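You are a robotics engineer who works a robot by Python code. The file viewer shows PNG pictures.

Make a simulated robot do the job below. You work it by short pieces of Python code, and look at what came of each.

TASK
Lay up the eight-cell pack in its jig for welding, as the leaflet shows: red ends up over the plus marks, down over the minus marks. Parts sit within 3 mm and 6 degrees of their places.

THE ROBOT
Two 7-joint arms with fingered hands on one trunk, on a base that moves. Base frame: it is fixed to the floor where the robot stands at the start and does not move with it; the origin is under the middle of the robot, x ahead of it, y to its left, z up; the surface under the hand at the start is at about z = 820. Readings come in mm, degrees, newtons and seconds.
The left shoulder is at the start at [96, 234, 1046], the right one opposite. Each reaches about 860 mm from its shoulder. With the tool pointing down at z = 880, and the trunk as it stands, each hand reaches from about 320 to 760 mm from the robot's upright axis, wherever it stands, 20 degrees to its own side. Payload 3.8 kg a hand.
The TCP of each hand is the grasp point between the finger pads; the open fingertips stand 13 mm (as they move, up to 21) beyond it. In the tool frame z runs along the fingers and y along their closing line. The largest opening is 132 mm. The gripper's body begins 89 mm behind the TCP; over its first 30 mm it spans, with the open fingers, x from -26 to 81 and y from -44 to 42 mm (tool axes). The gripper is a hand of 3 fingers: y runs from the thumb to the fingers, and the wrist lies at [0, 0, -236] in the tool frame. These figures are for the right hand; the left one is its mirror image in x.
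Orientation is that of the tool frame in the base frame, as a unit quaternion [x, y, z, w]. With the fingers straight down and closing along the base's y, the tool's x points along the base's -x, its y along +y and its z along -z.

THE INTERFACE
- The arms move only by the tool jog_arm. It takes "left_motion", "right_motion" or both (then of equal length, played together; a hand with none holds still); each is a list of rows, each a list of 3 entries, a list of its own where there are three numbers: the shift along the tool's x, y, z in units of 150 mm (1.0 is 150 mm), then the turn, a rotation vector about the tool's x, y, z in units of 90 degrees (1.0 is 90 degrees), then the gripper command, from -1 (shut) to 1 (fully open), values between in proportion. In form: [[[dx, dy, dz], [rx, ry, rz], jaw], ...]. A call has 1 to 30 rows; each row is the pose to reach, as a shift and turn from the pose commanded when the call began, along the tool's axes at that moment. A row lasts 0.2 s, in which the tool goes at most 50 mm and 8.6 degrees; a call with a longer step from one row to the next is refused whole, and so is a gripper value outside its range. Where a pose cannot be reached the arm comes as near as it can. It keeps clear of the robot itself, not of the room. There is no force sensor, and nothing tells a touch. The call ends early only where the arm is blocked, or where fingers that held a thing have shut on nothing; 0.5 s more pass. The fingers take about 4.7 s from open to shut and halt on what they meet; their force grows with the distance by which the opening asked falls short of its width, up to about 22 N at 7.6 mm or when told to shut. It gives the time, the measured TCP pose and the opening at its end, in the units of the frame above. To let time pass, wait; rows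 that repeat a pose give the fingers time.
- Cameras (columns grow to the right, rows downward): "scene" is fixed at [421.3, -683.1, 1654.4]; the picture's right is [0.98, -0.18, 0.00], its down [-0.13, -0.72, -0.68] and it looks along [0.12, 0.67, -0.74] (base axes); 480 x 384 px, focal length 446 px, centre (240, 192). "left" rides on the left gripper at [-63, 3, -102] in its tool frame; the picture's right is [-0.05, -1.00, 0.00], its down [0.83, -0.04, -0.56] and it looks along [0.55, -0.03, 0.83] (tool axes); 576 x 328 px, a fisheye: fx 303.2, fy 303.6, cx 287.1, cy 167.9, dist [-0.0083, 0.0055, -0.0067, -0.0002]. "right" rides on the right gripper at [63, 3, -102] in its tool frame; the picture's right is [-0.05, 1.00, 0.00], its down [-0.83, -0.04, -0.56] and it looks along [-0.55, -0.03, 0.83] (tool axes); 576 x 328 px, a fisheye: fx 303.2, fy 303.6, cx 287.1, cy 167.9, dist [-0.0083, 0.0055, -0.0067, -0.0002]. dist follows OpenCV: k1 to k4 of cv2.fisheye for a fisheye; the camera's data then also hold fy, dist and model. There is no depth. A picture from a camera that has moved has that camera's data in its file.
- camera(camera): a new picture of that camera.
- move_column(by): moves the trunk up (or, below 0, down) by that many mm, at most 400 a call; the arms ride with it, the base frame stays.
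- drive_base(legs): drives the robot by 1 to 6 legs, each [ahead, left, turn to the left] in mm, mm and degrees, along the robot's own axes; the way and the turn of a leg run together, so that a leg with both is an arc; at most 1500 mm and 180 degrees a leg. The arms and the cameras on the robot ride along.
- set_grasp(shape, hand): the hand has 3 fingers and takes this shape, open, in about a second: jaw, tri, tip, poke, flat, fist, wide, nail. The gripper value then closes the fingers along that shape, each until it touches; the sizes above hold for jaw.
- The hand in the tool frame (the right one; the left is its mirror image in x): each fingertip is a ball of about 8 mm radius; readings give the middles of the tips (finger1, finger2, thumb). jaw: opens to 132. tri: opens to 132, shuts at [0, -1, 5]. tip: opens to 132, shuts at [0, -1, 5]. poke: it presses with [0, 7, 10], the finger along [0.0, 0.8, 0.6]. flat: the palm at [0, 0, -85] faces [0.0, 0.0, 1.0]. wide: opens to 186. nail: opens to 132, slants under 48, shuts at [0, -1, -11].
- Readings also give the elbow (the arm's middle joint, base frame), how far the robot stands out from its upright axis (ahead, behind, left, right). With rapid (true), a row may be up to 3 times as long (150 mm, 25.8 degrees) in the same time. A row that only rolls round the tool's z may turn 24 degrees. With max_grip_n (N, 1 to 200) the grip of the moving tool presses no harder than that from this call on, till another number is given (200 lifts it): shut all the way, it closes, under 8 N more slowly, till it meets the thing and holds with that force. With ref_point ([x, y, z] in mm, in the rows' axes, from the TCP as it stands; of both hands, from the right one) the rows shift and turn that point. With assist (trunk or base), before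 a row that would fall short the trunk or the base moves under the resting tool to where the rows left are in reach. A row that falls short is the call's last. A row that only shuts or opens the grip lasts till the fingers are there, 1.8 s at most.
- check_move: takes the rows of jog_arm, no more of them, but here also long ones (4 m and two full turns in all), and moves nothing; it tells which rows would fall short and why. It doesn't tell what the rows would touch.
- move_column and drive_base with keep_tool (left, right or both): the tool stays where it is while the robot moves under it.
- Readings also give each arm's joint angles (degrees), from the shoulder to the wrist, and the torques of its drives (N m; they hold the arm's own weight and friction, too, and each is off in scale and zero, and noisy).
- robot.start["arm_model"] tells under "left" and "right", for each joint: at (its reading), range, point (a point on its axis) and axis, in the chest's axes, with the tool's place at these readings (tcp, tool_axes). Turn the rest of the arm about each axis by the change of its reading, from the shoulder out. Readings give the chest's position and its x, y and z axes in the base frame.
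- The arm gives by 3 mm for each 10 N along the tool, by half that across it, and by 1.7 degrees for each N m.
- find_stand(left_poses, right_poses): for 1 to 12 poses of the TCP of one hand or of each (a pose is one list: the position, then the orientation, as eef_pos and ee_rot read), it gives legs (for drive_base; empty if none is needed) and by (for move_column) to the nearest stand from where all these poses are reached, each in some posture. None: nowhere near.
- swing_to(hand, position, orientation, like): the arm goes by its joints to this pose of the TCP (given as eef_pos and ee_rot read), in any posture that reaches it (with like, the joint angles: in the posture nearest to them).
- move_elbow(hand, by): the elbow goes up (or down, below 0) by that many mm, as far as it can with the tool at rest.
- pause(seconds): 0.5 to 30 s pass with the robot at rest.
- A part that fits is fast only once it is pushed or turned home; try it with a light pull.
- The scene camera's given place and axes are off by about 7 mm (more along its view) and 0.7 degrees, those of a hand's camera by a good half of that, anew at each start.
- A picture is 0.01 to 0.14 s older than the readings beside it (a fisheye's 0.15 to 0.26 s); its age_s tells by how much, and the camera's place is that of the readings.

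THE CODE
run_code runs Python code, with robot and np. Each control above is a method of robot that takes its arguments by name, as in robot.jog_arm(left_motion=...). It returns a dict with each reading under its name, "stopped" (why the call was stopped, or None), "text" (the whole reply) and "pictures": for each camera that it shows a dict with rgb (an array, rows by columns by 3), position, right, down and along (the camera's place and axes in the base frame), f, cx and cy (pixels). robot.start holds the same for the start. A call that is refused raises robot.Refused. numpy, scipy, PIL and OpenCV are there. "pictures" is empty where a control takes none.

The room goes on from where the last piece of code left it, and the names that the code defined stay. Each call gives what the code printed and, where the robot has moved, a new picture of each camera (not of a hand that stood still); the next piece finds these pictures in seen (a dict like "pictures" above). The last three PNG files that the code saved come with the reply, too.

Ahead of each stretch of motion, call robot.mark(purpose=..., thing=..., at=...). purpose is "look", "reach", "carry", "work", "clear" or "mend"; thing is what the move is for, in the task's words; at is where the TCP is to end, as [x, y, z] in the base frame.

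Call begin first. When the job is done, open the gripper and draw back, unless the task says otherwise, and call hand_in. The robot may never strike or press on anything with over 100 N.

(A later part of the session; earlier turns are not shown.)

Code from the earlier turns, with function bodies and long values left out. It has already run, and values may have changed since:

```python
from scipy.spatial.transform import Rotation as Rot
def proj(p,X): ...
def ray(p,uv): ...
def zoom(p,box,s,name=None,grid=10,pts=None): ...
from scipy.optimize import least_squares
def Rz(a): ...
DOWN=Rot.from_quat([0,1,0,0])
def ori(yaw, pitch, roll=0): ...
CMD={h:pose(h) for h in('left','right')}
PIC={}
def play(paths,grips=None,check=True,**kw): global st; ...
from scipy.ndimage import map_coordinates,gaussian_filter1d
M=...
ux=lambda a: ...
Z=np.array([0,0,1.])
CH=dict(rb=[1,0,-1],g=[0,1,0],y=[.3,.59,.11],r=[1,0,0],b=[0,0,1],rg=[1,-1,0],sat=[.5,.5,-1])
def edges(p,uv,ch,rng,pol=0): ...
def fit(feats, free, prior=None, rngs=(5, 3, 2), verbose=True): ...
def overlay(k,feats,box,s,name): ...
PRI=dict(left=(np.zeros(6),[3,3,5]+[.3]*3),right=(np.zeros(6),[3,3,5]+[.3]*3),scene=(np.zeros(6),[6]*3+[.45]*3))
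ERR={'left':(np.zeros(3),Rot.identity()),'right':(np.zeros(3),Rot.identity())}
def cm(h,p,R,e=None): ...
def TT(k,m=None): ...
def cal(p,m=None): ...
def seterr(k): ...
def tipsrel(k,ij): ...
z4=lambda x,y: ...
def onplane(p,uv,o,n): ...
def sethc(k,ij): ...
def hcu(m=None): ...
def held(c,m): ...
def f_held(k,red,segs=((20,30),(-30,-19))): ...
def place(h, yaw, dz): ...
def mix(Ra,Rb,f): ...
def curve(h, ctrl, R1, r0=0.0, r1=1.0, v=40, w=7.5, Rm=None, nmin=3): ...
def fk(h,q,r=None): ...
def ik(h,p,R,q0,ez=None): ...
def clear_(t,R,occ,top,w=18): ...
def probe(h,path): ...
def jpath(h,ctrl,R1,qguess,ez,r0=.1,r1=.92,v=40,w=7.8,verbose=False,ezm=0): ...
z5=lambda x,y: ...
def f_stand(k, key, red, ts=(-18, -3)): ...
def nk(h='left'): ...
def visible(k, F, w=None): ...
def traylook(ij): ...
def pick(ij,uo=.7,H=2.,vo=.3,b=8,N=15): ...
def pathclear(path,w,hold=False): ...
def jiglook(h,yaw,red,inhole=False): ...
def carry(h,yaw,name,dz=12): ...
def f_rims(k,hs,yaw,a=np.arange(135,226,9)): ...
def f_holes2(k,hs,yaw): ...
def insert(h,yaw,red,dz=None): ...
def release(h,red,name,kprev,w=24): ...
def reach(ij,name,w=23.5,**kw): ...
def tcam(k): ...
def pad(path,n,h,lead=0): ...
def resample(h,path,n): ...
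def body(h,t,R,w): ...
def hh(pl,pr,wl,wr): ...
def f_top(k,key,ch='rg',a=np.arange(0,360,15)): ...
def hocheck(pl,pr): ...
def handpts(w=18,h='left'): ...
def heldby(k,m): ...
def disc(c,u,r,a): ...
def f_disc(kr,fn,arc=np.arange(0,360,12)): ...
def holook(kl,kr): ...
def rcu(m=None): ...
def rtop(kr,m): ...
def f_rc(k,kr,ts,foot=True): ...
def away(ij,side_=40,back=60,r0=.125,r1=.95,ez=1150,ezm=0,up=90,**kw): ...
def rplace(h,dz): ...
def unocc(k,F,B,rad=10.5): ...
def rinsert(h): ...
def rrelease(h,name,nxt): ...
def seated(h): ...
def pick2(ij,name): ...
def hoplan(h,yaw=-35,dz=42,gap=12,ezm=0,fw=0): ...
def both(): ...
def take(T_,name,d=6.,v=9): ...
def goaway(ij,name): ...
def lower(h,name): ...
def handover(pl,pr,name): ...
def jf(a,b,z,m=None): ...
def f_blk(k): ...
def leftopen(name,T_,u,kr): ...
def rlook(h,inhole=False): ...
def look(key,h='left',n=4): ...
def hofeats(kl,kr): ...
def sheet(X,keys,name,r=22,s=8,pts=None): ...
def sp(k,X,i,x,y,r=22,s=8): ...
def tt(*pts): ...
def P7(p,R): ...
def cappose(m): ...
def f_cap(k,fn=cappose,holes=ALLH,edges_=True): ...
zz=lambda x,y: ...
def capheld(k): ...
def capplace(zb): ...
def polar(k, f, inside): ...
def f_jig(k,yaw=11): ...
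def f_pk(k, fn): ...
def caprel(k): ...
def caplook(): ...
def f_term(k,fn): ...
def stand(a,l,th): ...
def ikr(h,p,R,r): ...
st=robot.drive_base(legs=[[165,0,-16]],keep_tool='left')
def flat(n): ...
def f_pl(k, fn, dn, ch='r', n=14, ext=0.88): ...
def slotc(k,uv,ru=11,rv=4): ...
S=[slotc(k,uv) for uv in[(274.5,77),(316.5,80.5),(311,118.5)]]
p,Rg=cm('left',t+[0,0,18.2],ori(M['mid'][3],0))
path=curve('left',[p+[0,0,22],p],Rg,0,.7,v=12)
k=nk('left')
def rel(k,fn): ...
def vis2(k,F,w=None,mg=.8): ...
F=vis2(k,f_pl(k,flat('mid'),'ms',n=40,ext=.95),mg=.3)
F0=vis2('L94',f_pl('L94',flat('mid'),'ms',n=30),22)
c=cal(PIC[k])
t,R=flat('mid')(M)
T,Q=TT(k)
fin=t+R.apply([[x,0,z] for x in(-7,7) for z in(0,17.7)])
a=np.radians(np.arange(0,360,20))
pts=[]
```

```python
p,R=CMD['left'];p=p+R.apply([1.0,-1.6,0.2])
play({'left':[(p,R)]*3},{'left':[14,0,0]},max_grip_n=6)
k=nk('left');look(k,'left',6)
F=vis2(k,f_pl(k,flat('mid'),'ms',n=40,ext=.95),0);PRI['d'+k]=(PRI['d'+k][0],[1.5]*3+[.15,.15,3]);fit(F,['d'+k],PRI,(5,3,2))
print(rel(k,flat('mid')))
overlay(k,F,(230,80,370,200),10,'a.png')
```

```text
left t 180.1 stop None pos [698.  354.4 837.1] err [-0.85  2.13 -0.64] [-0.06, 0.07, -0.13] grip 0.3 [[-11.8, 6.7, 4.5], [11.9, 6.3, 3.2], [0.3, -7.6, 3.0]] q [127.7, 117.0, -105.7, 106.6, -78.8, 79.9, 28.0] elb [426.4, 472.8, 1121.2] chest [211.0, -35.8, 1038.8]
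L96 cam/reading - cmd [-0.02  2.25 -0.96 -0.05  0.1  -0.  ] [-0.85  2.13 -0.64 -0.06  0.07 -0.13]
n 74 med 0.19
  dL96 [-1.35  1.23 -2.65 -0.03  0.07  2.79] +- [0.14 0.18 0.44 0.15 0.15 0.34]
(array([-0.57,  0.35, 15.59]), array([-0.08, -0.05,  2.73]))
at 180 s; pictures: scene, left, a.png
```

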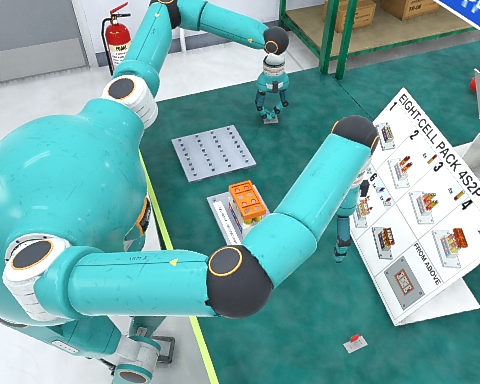

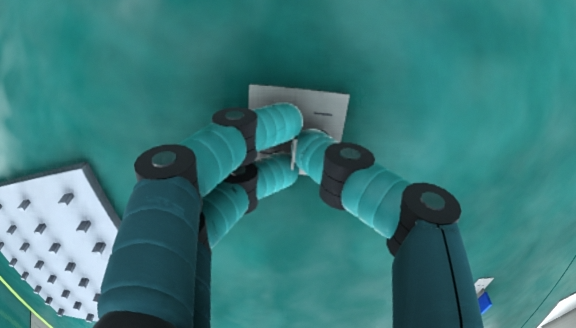

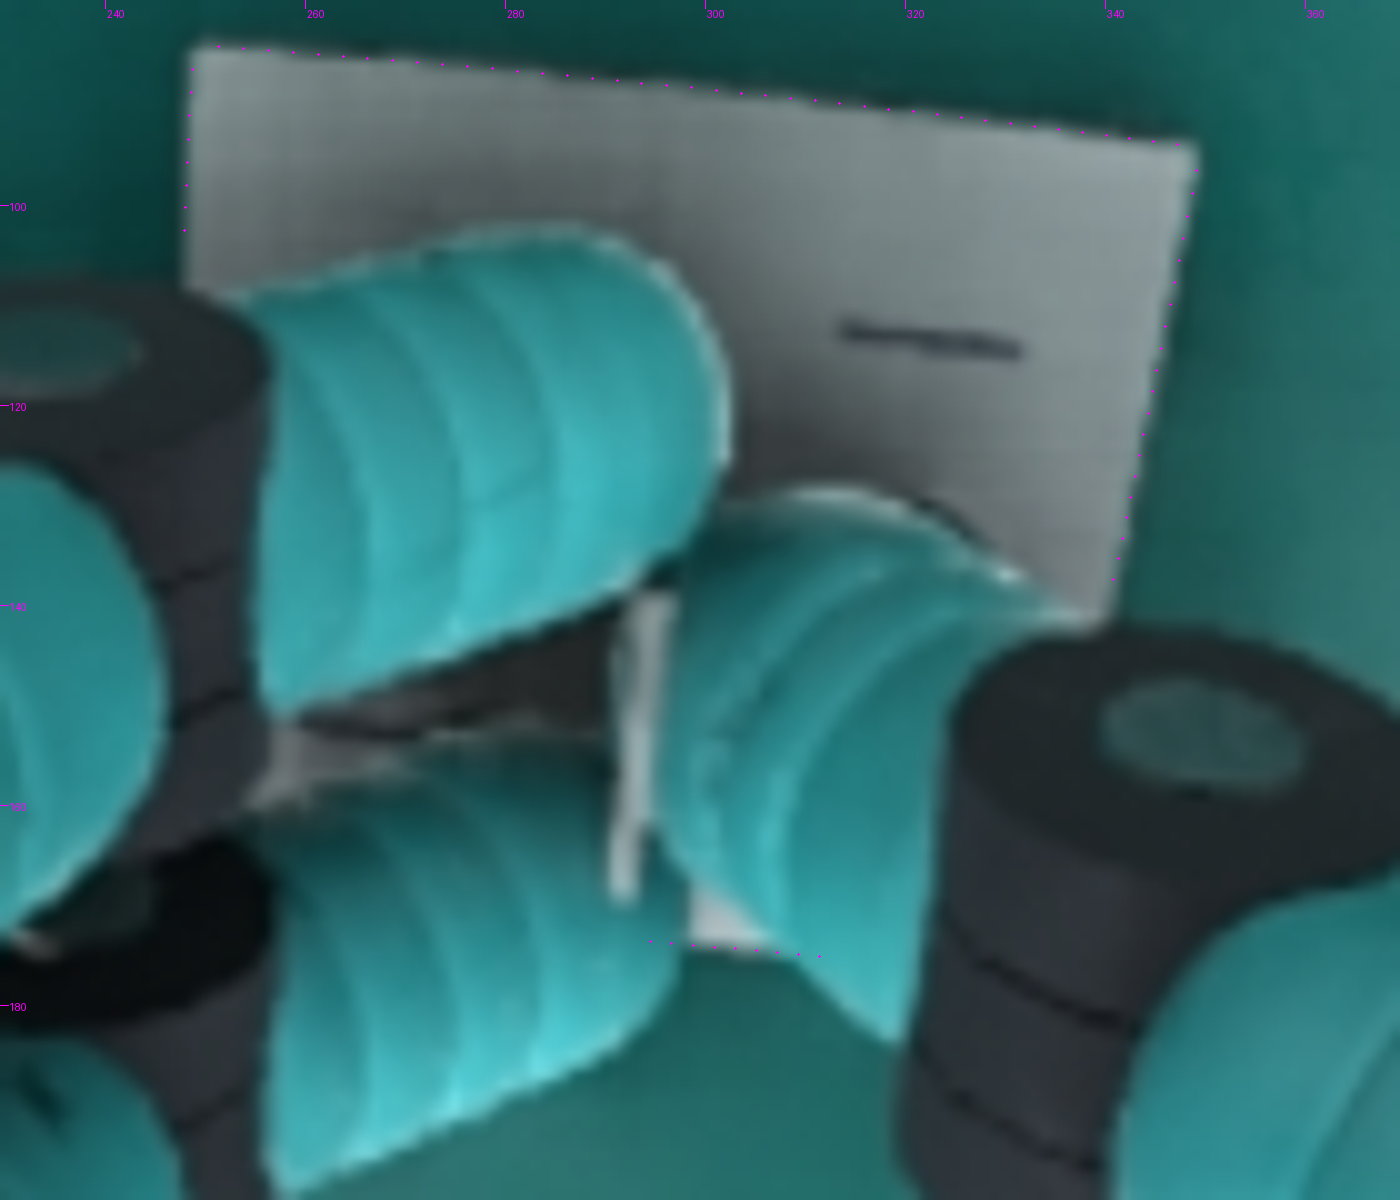

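```python
def held(k,n):
    def fn(m):t,R=TT(k,m);return t+R.apply(m[n][:3]),R*Rot.from_rotvec(np.radians(m[n][3:]))*DOWN.inv()
    return fn
def fit2(feats,pts,free,rngs=(4,2,2),verbose=True):
    # pts: (key, pose fn, local point or fn(m), uv, sigma)
    sizes=np.cumsum([0]+[len(M[k]) for k in free])
    def unp(x):
        m=dict(M);m.update({k:x[sizes[i]:sizes[i+1]] for i,k in enumerate(free)});return m
    ks={f[0] for f in feats}|{p[0] for p in pts}
    for rng in rngs:
        cs={k:cal(PIC[k]) for k in ks};E=[edges(PIC[f[0]],proj(cs[f[0]],f[1](cs[f[0]],M)),f[2],rng,*f[3:]) for f in feats]
        def res(x):
            m=unp(x);cs={k:cal(PIC[k],m) for k in ks}
            r=np.concatenate([[0.]]+[((proj(cs[f[0]],f[1](cs[f[0]],m))-e)*n).sum(1)[ok] for f,(e,n,ok) in zip(feats,E) if ok.any()])
            res.r=r;r=np.sign(r)*.5*np.sqrt(np.log1p((r/.5)**2));res.p=[]
            for k,fn,X,uv,s in pts:t,R=fn(m);res.p.append(proj(cs[k],t+R.apply(X(m) if callable(X) else X))-uv)
            return np.concatenate([r]+[a/p[4] for a,p in zip(res.p,pts)]+[(m[k]-np.array(a))/np.array(b) for k,(a,b) in PRI.items() if k in free])
        s=least_squares(res,np.concatenate([M[k] for k in free]),max_nfev=14,ftol=1e-4);M.update(unp(s.x))
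    res(s.x);sd=np.sqrt(np.diag(np.linalg.pinv(s.jac.T@s.jac)))
    if verbose:
        print('n',len(res.r),'med',np.round(np.median(abs(res.r)),2),'pts',np.round(res.p,1).tolist())
        for i,k in enumerate(free):print(' ',k,M[k],'+-',sd[sizes[i]:sizes[i+1]])
M['hm']=np.array([-.57,.35,15.6,0,0,2.7]);PRI['hm']=(M['hm'].copy(),[3,3,3,6,6,6]);M['fin']=np.array([7,18.]);PRI['fin']=(M['fin'].copy(),[1,2])
fa=lambda m:[m['fin'][0],0,m['fin'][1]];fb=lambda m:[-m['fin'][0],0,m['fin'][1]];f0=lambda m:[m['fin'][0],0,0];sp=11.23;fm=flat('mid')
P0=[('L94',fm,fa,(295,97.5),.5),('L94',fm,f0,(294.2,86.2),.5),('L95',fm,fa,(300.6,140.1),.5),('L95',fm,f0,(298.9,120.5),.5)]
P0+=[('L94',fm,X,uv,.3) for X,uv in zip([(sp,sp,0),(sp,-sp,0),(-sp,-sp,0)],S)]+[('L95',fm,(sp,-sp,0),slotc('L95',(325,113.5),12,3),.3)]
P1=[(k,held(k,'hm'),fa,(295.0,138.3),.4),(k,held(k,'hm'),fb,(291.7,169.6),.4),(k,held(k,'hm'),(sp,-sp,0),slotc(k,(322.5,113.3),12,3),.3)]
F0=vis2('L94',f_pl('L94',fm,'ms',n=30),22)+vis2('L95',f_pl('L95',fm,'ms',n=40,ext=.95),14)
F=vis2(k,f_pl(k,held(k,'hm'),'ms',n=40,ext=.95),-3)
fit2(F+F0,P0+P1,['hm','fin','ms','dL95','mid'],(2,2))
```

```text
n 262 med 0.2 pts [[0.1, 0.2], [0.4, -0.3], [0.4, 0.0], [0.6, -0.0], [0.0, 0.1], [0.2, 0.0], [-0.3, -0.2], [-0.8, -0.0], [0.1, 0.1], [-0.3, -0.2], [0.6, -0.0]]
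  hm [-0.24  0.56 16.23  1.4   0.97  2.29] +- [0.27 0.14 0.58 0.53 0.63 0.39]
  fin [ 7.2  18.35] +- [0.1  0.32]
  ms [21.58 21.33] +- [0.07 0.08]
  dL95 [-1.87  1.95 -0.1   0.02  0.11 -0.05] +- [0.12 0.24 0.49 0.14 0.14 0.14]
  mid [697.16 354.04 819.5   88.89] +- [0.06 0.07 0.01 0.21]
at 180 s; pictures: none, as the robot has not moved
```

```python
def place(n,a,b,dz,rv=(0,0,0)):
    # tool pose that puts the plate's top face dz over the holder's rim
    y=M['cap'][3]+90;Rp=Rz(y)*Rot.from_rotvec(np.radians(rv));R=Rp*(Rot.from_rotvec(np.radians(M[n][3:]))*DOWN.inv()).inv()
    return M['cap'][:3]+a*ux(y-90)+b*ux(y)+dz*Z-R.apply(M[n][:3]),R
M['cap']=np.array([557.2,-24.9,904.,-79.])
ERR['left']=(np.array([-.3,1.,0]),Rot.identity())
p,R=cm('left',*place('hm',0,0,14));p0=CMD['left'][0]
robot.mark(purpose='carry',thing='middle nickel strip',at=list(map(float,place('hm',0,0,-3)[0])))
path=curve('left',[p0+[0,0,90],[660,250,985],[560,20,975],p+[0,0,45],p],R,.12,.9,v=34)
path=[(p0+[0,0,5],CMD['left'][1])]+path
print(np.array([q[0] for q in path]).round(),min(hh(path,[CMD['right']]*len(path),0,96)))
play({'left':path})
k=nk('left');look(k,'left',6);zoom(PIC[k],(170,50,430,220),6,'a.png',20)
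```

```text
[[699. 352. 843.]
 [698. 351. 851.]
 [694. 340. 882.]
 [686. 319. 907.]
 [675. 293. 925.]
 [664. 264. 938.]
 [652. 234. 948.]
 [640. 204. 956.]
 [628. 173. 962.]
 [616. 142. 966.]
 [604. 111. 969.]
 [592.  80. 970.]
 [580.  48. 970.]
 [570.  17. 967.]
 [561. -10. 960.]
 [557. -25. 946.]
 [557. -27. 934.]] 98.0
left t 184.0 stop None pos [556.3 -26.3 934.5] err [-0.92  0.64  0.29] [0.23, 0.05, -0.08] grip 0.3 [[-12.3, 6.1, 4.7], [11.6, 5.8, 4.6], [-0.2, -6.7, 3.4]] q [145.8, 66.4, -90.6, 125.7, -63.2, 82.5, 25.2] elb [592.5, 265.5, 1205.5] chest [211.0, -35.7, 1039.4]
L97 cam/reading - cmd [ 0.89  2.62  1.1   0.27  0.1  -0.08] [-0.92  0.64  0.29  0.23  0.05 -0.08]
at 184 s; pictures: scene, left, a.png
```

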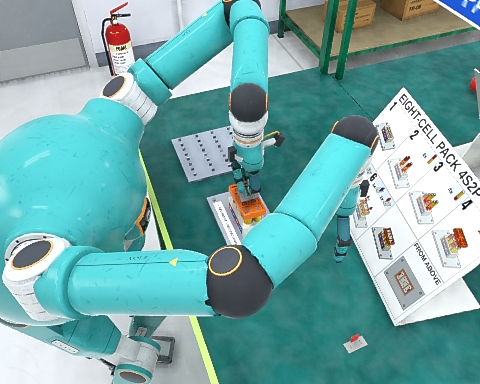

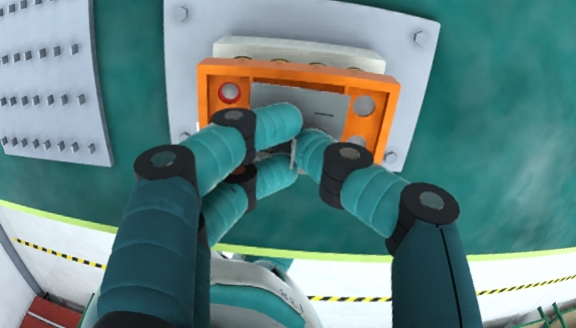

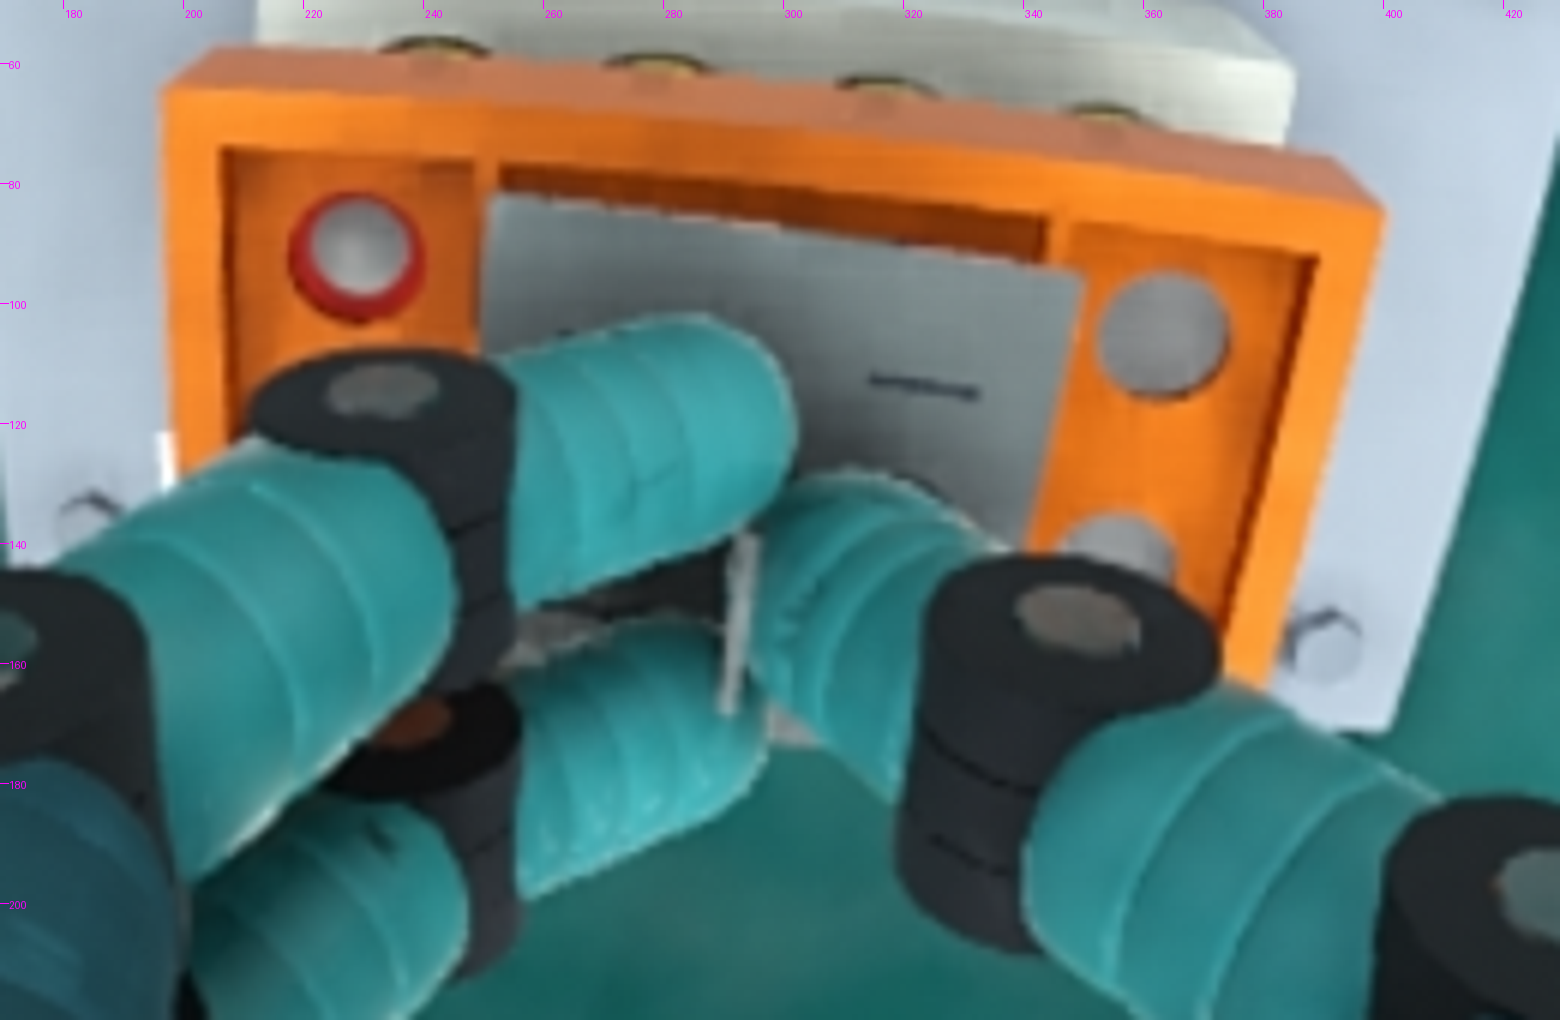

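```python
M['rib']=np.array([21.5,23.2]);PRI['rib']=(M['rib'].copy(),[.5,.5])
def f_rim(k):
    # rim and rib edges at the top of the holder (bright top against darker pocket)
    F=[];t,R=cappose(M);v=R.inv().apply(cal(PIC[k])['position']-t)
    def W(m,X):t,R=cappose(m);return t+R.apply(X)
    for sg in(1,-1):
        for a0,a1 in((-42,-25),(-19,19),(25,42)):
            n=int((a1-a0)/1.6);f=lambda c,m,sg=sg,a0=a0,a1=a1,n=n:W(m,np.c_[np.linspace(a0,a1,n),np.full(n,sg*m['pk'][1]),np.zeros(n)]);F.append((k,f,'r',polar(k,f,t)))
        f=lambda c,m,sg=sg:W(m,np.c_[np.full(24,sg*m['pk'][0]),np.linspace(-20,20,24),np.zeros(24)]);F.append((k,f,'r',polar(k,f,t)))
        for i in(0,1):
            f=lambda c,m,sg=sg,i=i:W(m,np.c_[np.full(50,sg*m['rib'][i]),np.linspace(-20.8,20.8,50),np.zeros(50)]);F.append((k,f,'r',polar(k,f,t)*(1-2*i)))
    return F
def plpts(fn,dn,lug=None):
    t,R=fn(M);a,b=M[dn][:2];X=[[x,y,0] for x in np.arange(-a+.5,a,1.3) for y in np.linspace(-b+.5,b-.5,int(b*1.5))]
    if lug is not None:X+=[[x,lug+y,z] for x in np.arange(-8,8.1,1.3) for y in(-1.5,1.5) for z in np.arange(0,21,1.3)]
    return t+R.apply(X)
def prel(fn):
    t,R=fn(M);y=M['cap'][3]+90;d=t-M['cap'][:3];o=np.r_[d@ux(y-90),d@ux(y),d[2],(Rz(y).inv()*R).as_rotvec(degrees=True)];print('a,b,dz',o[:3],'rot(b,-a,z)',o[3:]);return o
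def f_plo(k,fn,dn,**kw):
    return [(f[0],f[1],'rb',-f[3]) for f in f_pl(k,fn,dn,**kw)]
fn=held(k,'hm');PRI['d'+k]=(PRI['d'+k][0],[3,3,1.,.15,.15,.4])
Fc=unocc(k,vis2(k,f_cap(k,cappose,holes=[])+f_rim(k),-3,2),plpts(fn,'ms'),2.5)
fit(Fc,['d'+k],PRI,(7,4,2,2))
F=vis2(k,f_plo(k,fn,'ms',n=40,ext=.95),-3);F=[f for f in F if proj(cal(PIC[k]),f[1](cal(PIC[k]),M))[:,1].mean()<160]
P1=[(k,fn,fa,(294.0,138.3),.4),(k,fn,fb,(290.5,168.6),.4),(k,fn,(sp,-sp,0),slotc(k,(323.3,113.7),12,3),.3)]
fit2(F,P1,['hm'],(4,2,2));prel(fn)
zoom(PIC[k],(190,50,410,190),7.5,'a.png',20,np.r_[np.concatenate([proj(cal(PIC[k]),f[1](cal(PIC[k]),M)) for f in F+Fc]),[p[3] for p in P1]])
zoom(PIC[k],(275,130,315,180),20,'b.png',5,[p[3] for p in P1])
```

```text
n 114 med 0.1
  dL97 [ 0.4   1.32  0.15  0.16  0.06 -0.2 ] +- [0.12 0.14 0.24 0.15 0.15 0.15]
n 69 med 0.39 pts [[0.5, -0.3], [-0.8, 0.3], [0.7, -0.5]]
  hm [-0.91  0.92 15.86  1.82  0.15  4.1 ] +- [0.24 0.17 0.71 0.61 0.87 0.42]
a,b,dz [-0.6   1.4  14.54] rot(b,-a,z) [-0.23 -0.78 -2.02]
at 184 s; pictures: a.png, b.png
```

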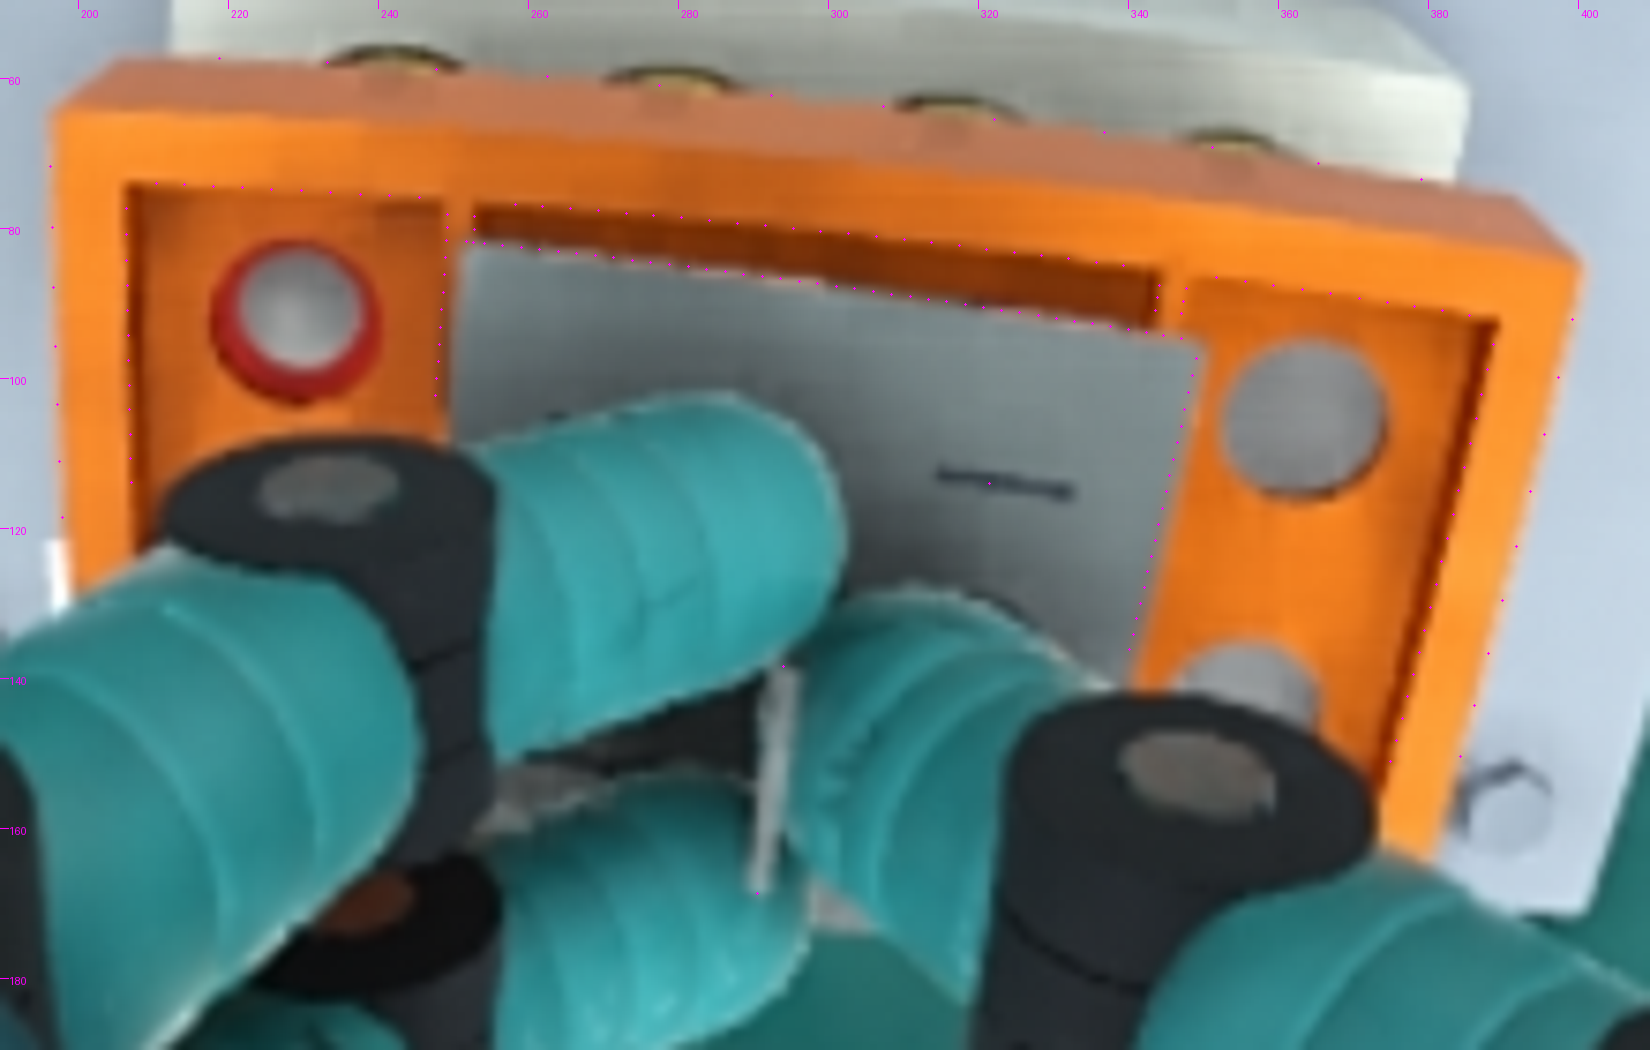

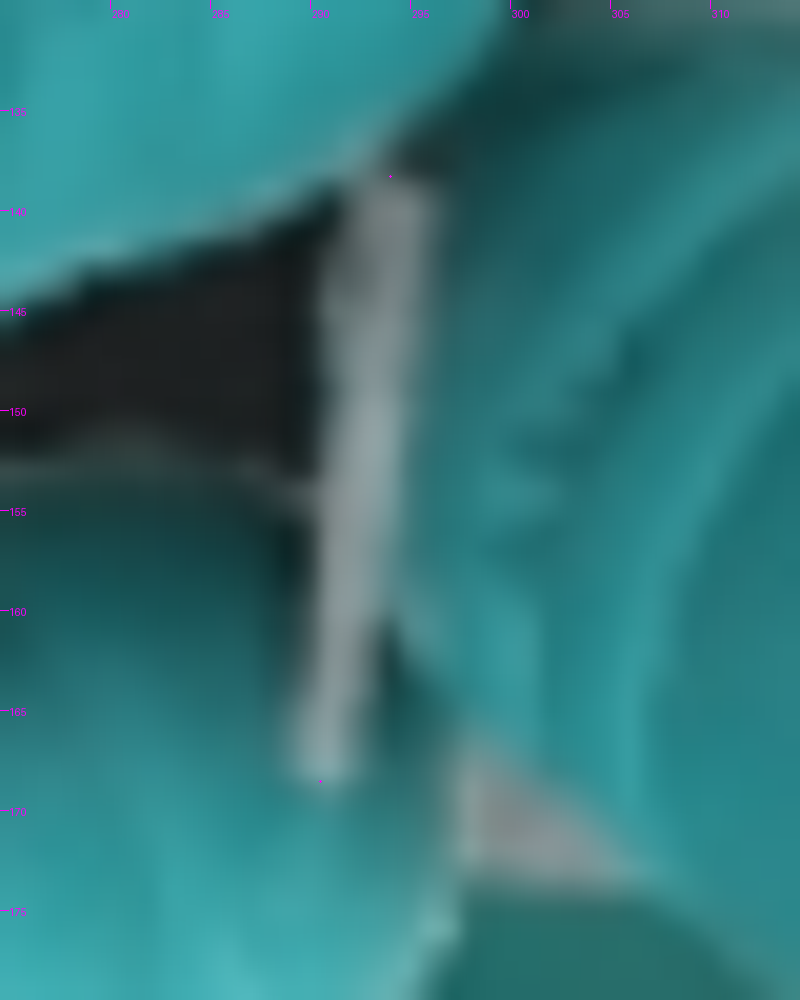

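```python
def slotc(k,uv,ru=12,rv=4):
    I=PIC[k]['rgb'].astype(float)@CH['y'];u,v=np.round(uv).astype(int);W=I[v-rv:v+rv+1,u-ru:u+ru+1];bg=np.linspace(W[0],W[-1],len(W))
    D=np.clip(1-W/bg-.06,0,None);vv,uu=np.mgrid[v-rv:v+rv+1,u-ru:u+ru+1];w=D.sum(0);w=np.minimum(w/np.percentile(w,55),1)
    return np.array([(w*uu[0]).sum()/w.sum(),(w*(D*vv).sum(0)/(D.sum(0)+1e-9)).sum()/w.sum()])
P0[-1]=('L95',fm,(sp,-sp,0),slotc('L95',(325,113.5)),.3)
fit2(F0,P0,['fin','ms','dL95','mid'],(2,))
P1=[(k,fn,fa,(294.3,138.3),.4),(k,fn,fb,(290.6,168.5),.4),(k,fn,(sp,-sp,0),slotc(k,(323.3,113.7)),.3)];print(P1[2][3])
F=vis2(k,f_plo(k,fn,'ms',n=40,ext=.95),-3);F=[f for f in F if proj(cal(PIC[k]),f[1](cal(PIC[k]),M))[:,1].mean()<160]
def far(k,fn):
    def f(c,m):t,R=fn(m);return t+R.apply(np.c_[np.full(5,-m['ms'][0]),np.linspace(-3.8,-6.6,5),np.zeros(5)])
    return [(k,f,'r',-polar(k,f,fn(M)[0]))]
F+=far(k,fn)
fit2(F+F0,P1+P0,['hm','fin','dL95','mid'],(3,2,2));prel(fn)
zoom(PIC[k],(230,65,370,185),10,'a.png',20,np.r_[np.concatenate([proj(cal(PIC[k]),f[1](cal(PIC[k]),M)) for f in F+Fc]),[p[3] for p in P1]])
```

```text
n 187 med 0.16 pts [[0.1, 0.2], [0.4, -0.2], [0.0, -0.1], [0.4, 0.2], [0.0, 0.1], [0.2, 0.0], [-0.3, -0.2], [-0.2, 0.0]]
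  fin [ 7.09 18.09] +- [0.18 0.5 ]
  ms [21.58 21.32] +- [0.08 0.08]
  dL95 [-1.75  1.98 -0.02  0.02  0.09 -0.05] +- [0.12 0.24 0.49 0.15 0.14 0.14]
  mid [697.17 354.05 819.5   88.88] +- [0.06 0.07 0.01 0.21]
[323.55 114.  ]
n 260 med 0.19 pts [[0.3, -0.1], [-0.4, -0.0], [-0.1, -0.3], [0.1, 0.3], [0.4, -0.1], [0.0, -0.0], [0.4, 0.2], [0.0, 0.1], [0.2, 0.0], [-0.3, -0.2], [-0.2, 0.0]]
  hm [-1.    0.27 15.75  3.44 -0.2   3.64] +- [0.19 0.11 0.44 0.47 0.6  0.37]
  fin [ 7.07 18.17] +- [0.1  0.28]
  dL95 [-1.76  1.99  0.02  0.03  0.09 -0.05] +- [0.12 0.18 0.37 0.14 0.14 0.14]
  mid [697.16 354.06 819.5   88.87] +- [0.06 0.06 0.01 0.2 ]
a,b,dz [ 0.05  1.51 14.64] rot(b,-a,z) [-1.85 -1.16 -1.57]
at 184 s; pictures: a.png
```

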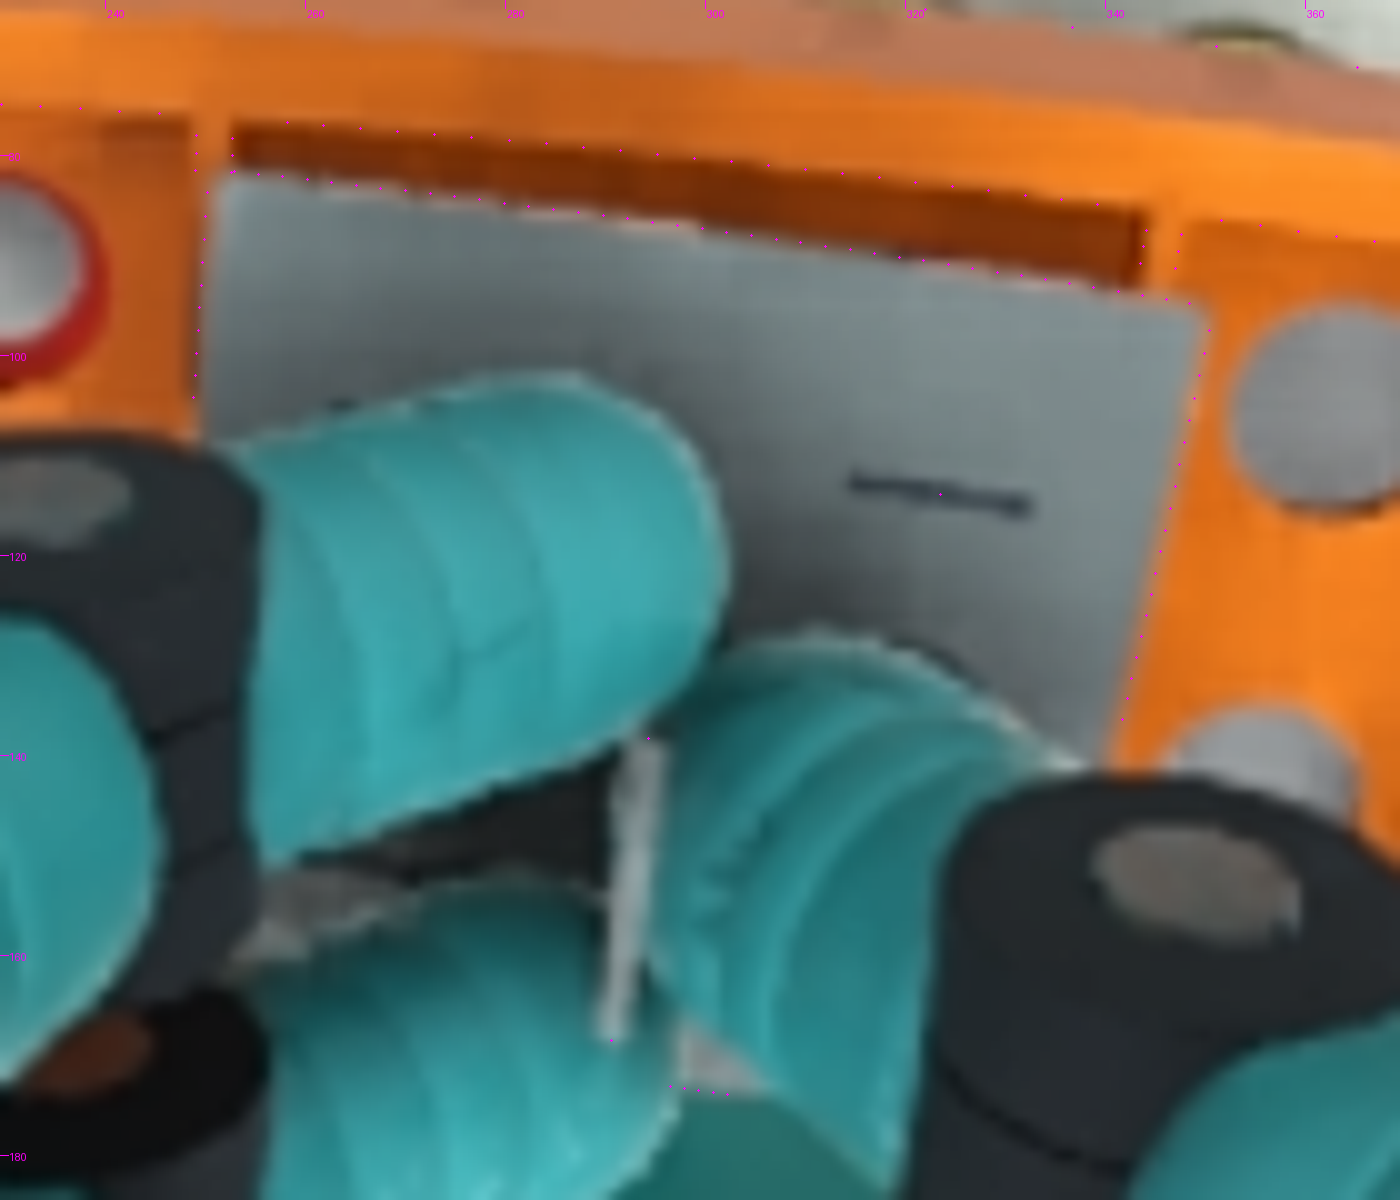

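```python
def finpts(k,fn):
    c=cal(PIC[k]);t,R=fn(M);A,B=proj(c,t+R.apply([fa(M),fb(M)]));I=PIC[k]['rgb'][...,0].astype(float)
    vs=np.arange(int(A[1])+3,int(B[1])-1);us=[]
    for v in vs:
        u0=np.interp(v,[A[1],B[1]],[A[0],B[0]]);s=np.arange(u0-4,u0+4.01,.1);x=map_coordinates(I,[np.full(len(s),v),s],order=1);w=np.clip(x-(x.max()*.6+max(x[0],x[-1])*.4),0,None);us.append((w*s).sum()/w.sum())
    L=np.polyfit(vs,us,1);out=[]
    for P_,sg in((A,1),(B,-1)):
        s=np.arange(P_[1]-3.5,P_[1]+3.5,.1);x=map_coordinates(I,[s,np.polyval(L,s)],order=1);v=s[(sg*gaussian_filter1d(x,6,order=1,mode='nearest')).argmax()];out.append(np.array([np.polyval(L,v),v]))
    return out
def midlook(box=(230,65,370,185)):
    k=nk('left');e=ERR['left'];look(k,'left',6);fn=held(k,'hm');M['d'+k][:3]=e[0]
    PRI['d'+k]=(M['d'+k].copy(),[2,2,1.5,.15,.15,.4]);c=lambda:cal(PIC[k])
    Fc=unocc(k,vis2(k,f_cap(k,cappose,holes=[])+f_rim(k),-3,2),plpts(fn,'ms'),2.2)
    fit(Fc,['d'+k],PRI,(4,2,2));seterr(k)
    F=vis2(k,f_plo(k,fn,'ms',n=40,ext=.95),-3);F=[(f[0],f[1],'b',-f[3]) for f in F if proj(c(),f[1](c(),M))[:,1].mean()<160]+far(k,fn)
    A,B=finpts(k,fn);t,R=fn(M)
    P1=[(k,fn,fa,A,.4),(k,fn,fb,B,.4),(k,fn,(sp,-sp,0),slotc(k,slotc(k,proj(c(),t+R.apply([sp,-sp,0])))),.3)]
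    PRI['hm']=(M['hm'].copy(),[1,1,.5,2,1,2]);fit2(F,P1,['hm'],(3,2,2));prel(fn)
    zoom(PIC[k],box,10,'a.png',20,np.r_[np.concatenate([proj(c(),f[1](c(),M)) for f in F+Fc]),[p[3] for p in P1]]);return k
seterr(k);p,R=cm('left',*place('hm',0,0,2.6))
play({'left':curve('left',[p+[0,0,7],p],R,0,.7,v=5)})
k=midlook()
```

```text
left t 185.0 stop None pos [555.6 -26.1 923.1] err [-0.57  1.54  0.94] [0.18, 0.1, 0.11] grip 0.3 [[-12.3, 6.1, 4.7], [11.6, 5.8, 4.6], [-0.2, -6.7, 3.4]] q [144.4, 64.8, -91.6, 124.8, -63.2, 82.4, 26.8] elb [595.1, 253.1, 1199.7] chest [211.0, -35.8, 1039.4]
L98 cam/reading - cmd [-0.02  1.83 -1.25  0.16  0.08  0.27] [-0.57  1.54  0.94  0.18  0.1   0.11]
n 72 med 0.11
  dL98 [ 0.36  2.37 -0.15  0.11  0.06  0.03] +- [0.12 0.12 0.22 0.15 0.15 0.15]
n 71 med 0.1 pts [[0.3, -0.1], [-0.4, 0.0], [-0.1, -0.1]]
  hm [-0.88  0.22 15.83  3.44 -0.36  3.64] +- [0.14 0.1  0.33 0.44 0.6  0.34]
a,b,dz [-0.98  0.03  2.22] rot(b,-a,z) [-0.03 -0.15  0.22]
at 185 s; pictures: scene, left, a.png
```

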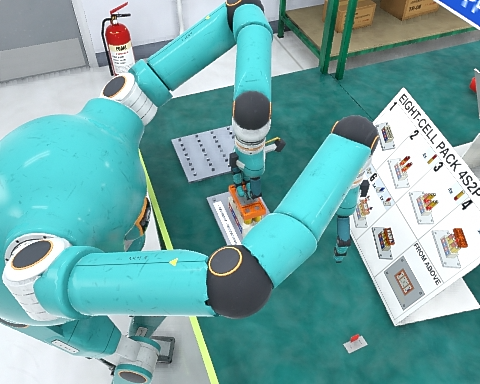

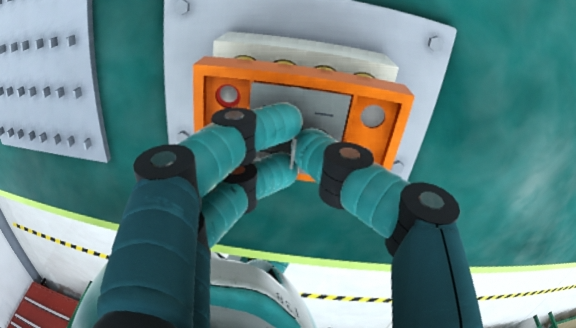

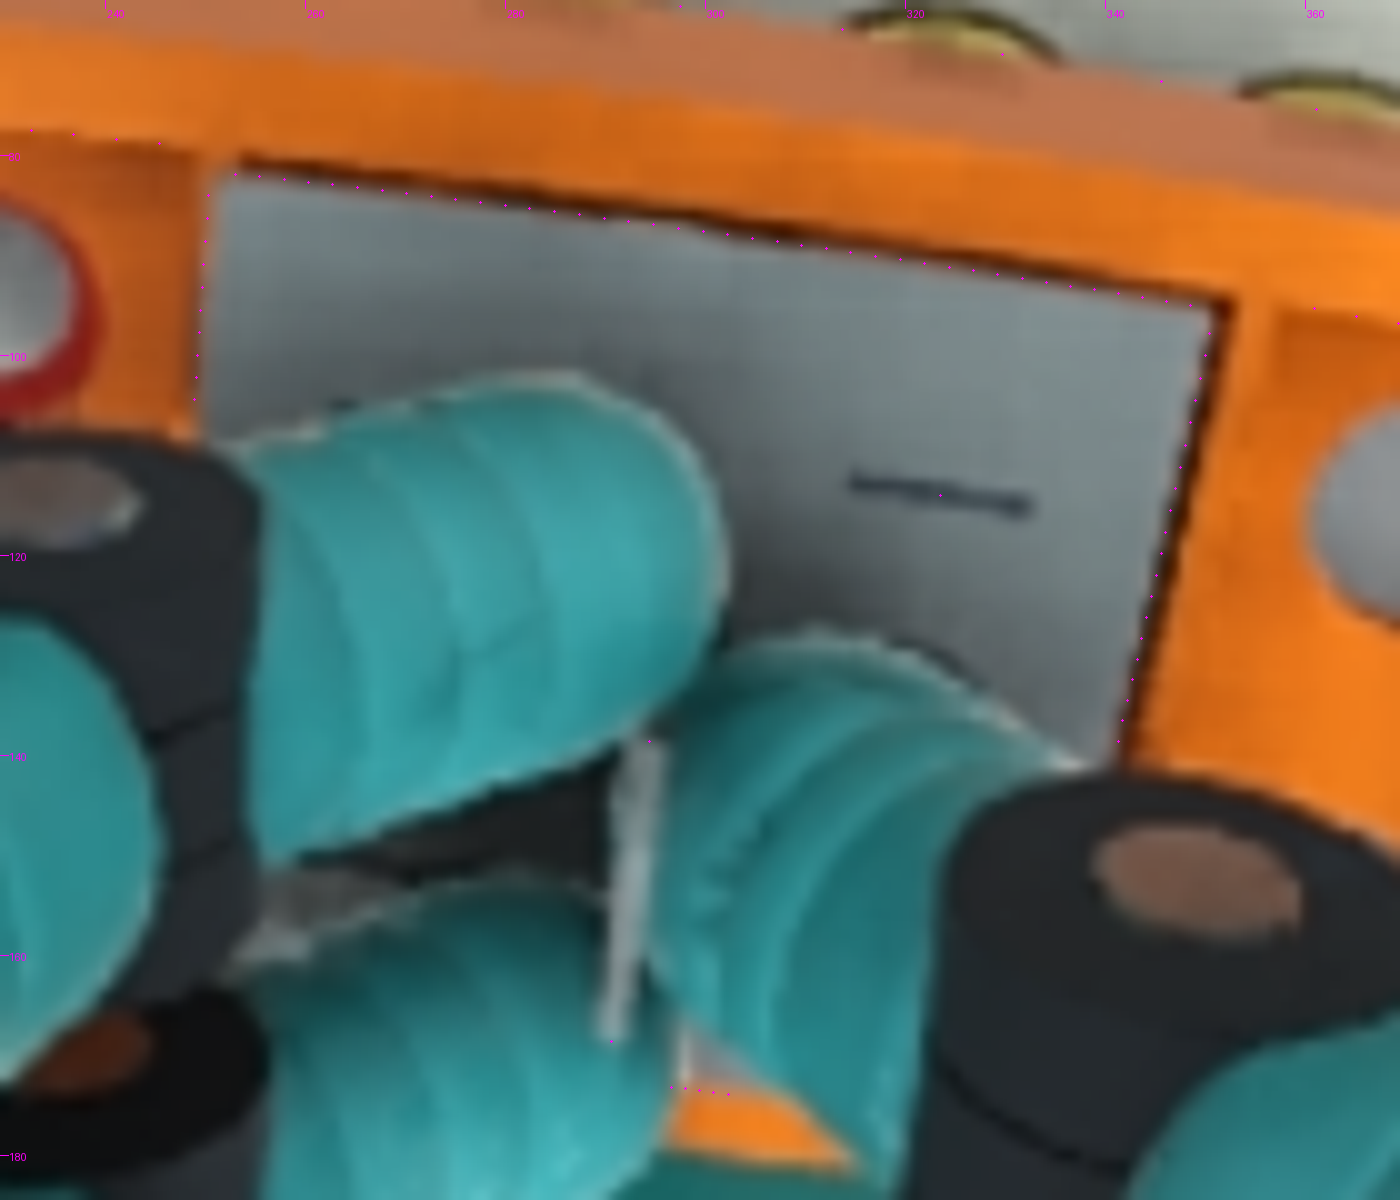

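```python
p,R=cm('left',*place('hm',0,0,1.3))
play({'left':[(p+[0,0,.5],R),(p,R)]})
k=midlook()
```

```text
left t 185.5 stop None pos [556.1 -27.  921.8] err [-0.26  1.61  0.56] [0.18, -0.04, -0.0] grip 0.3 [[-12.3, 6.1, 4.7], [11.6, 5.8, 4.6], [-0.2, -6.7, 3.4]] q [144.2, 64.7, -91.5, 124.8, -63.4, 82.3, 26.5] elb [597.2, 251.2, 1197.2] chest [211.0, -35.8, 1039.4]
L99 cam/reading - cmd [ 1.01  1.5  -0.09  0.11 -0.04 -0.05] [-0.26  1.61  0.56  0.18 -0.04 -0.  ]
n 70 med 0.11
  dL99 [ 0.37  2.47 -0.46  0.1  -0.02  0.17] +- [0.12 0.12 0.22 0.15 0.15 0.15]
n 71 med 0.11 pts [[0.3, 0.0], [-0.3, 0.1], [-0.2, 0.0]]
  hm [-0.58  0.21 16.21  3.4  -0.23  3.53] +- [0.15 0.11 0.35 0.46 0.6  0.36]
a,b,dz [-0.08 -0.25  0.61] rot(b,-a,z) [0.01 0.05 0.25]
at 186 s; pictures: scene, a.png
```

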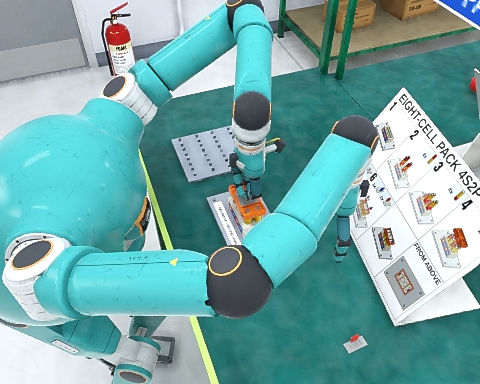

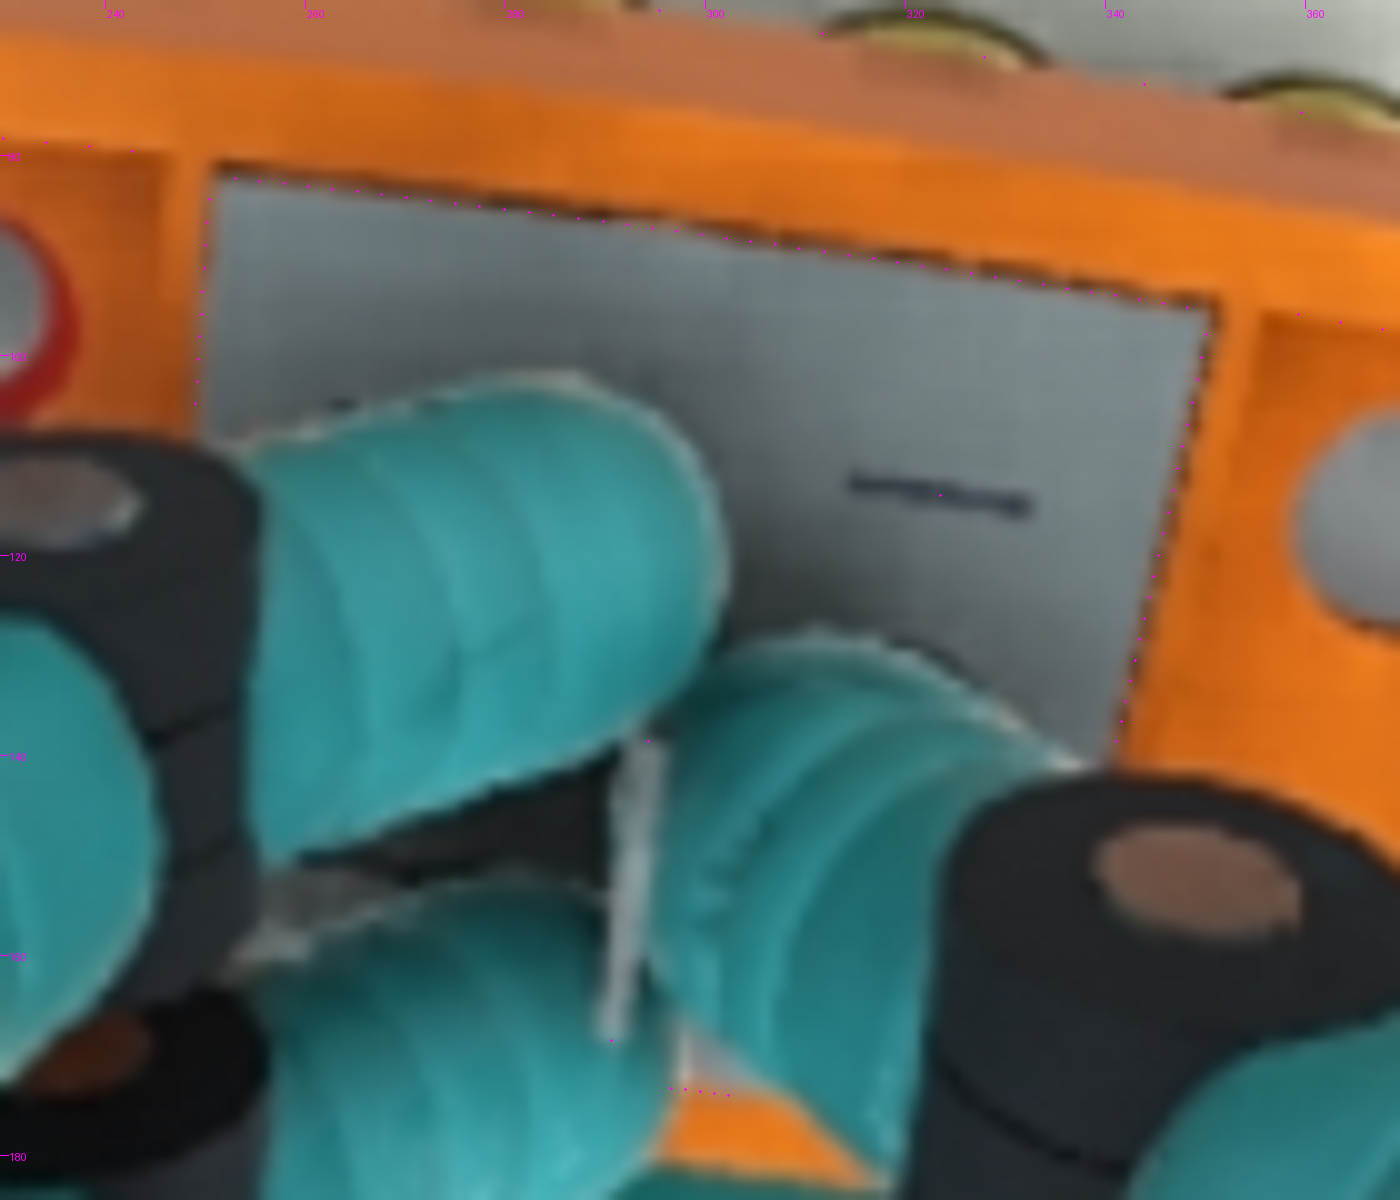

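```python
p0,R=CMD['left'];y=11;p=p0+.12*ux(y)+.1*ux(y-90)
play({'left':[(p-[0,0,d],R) for d in(.8,1.8,2.8,3.6)]})
k=midlook();print(st['left_joint torques'])
```

```text
left t 186.5 stop None pos [556.5 -26.4 917.9] err [0.01 2.28 0.26] [0.18, -0.04, -0.0] grip 0.3 [[-12.3, 6.1, 4.7], [11.6, 5.8, 4.6], [-0.2, -6.7, 3.4]] q [143.9, 64.7, -91.7, 125.1, -63.9, 82.0, 26.7] elb [597.4, 251.5, 1203.4] chest [210.9, -35.8, 1039.4]
L100 cam/reading - cmd [-0.95  1.72 -0.6   0.11 -0.15 -0.09] [ 0.01  2.28  0.26  0.18 -0.04 -0.  ]
n 131 med 0.2
  dL100 [ 0.12  2.65  0.02  0.07 -0.06 -0.22] +- [0.1  0.09 0.2  0.14 0.15 0.14]
n 76 med 0.1 pts [[0.2, 0.0], [-0.2, 0.1], [-0.1, -0.1]]
  hm [-0.54  0.06 16.35  3.82 -0.37  3.07] +- [0.15 0.11 0.3  0.46 0.44 0.37]
a,b,dz [-0.05 -0.35 -2.66] rot(b,-a,z) [-0.44 -0.14  0.31]
[9.55, 1.26, 6.17, -1.6, -0.18, 0.03, -0.24]
at 187 s; pictures: scene, left, a.png
```

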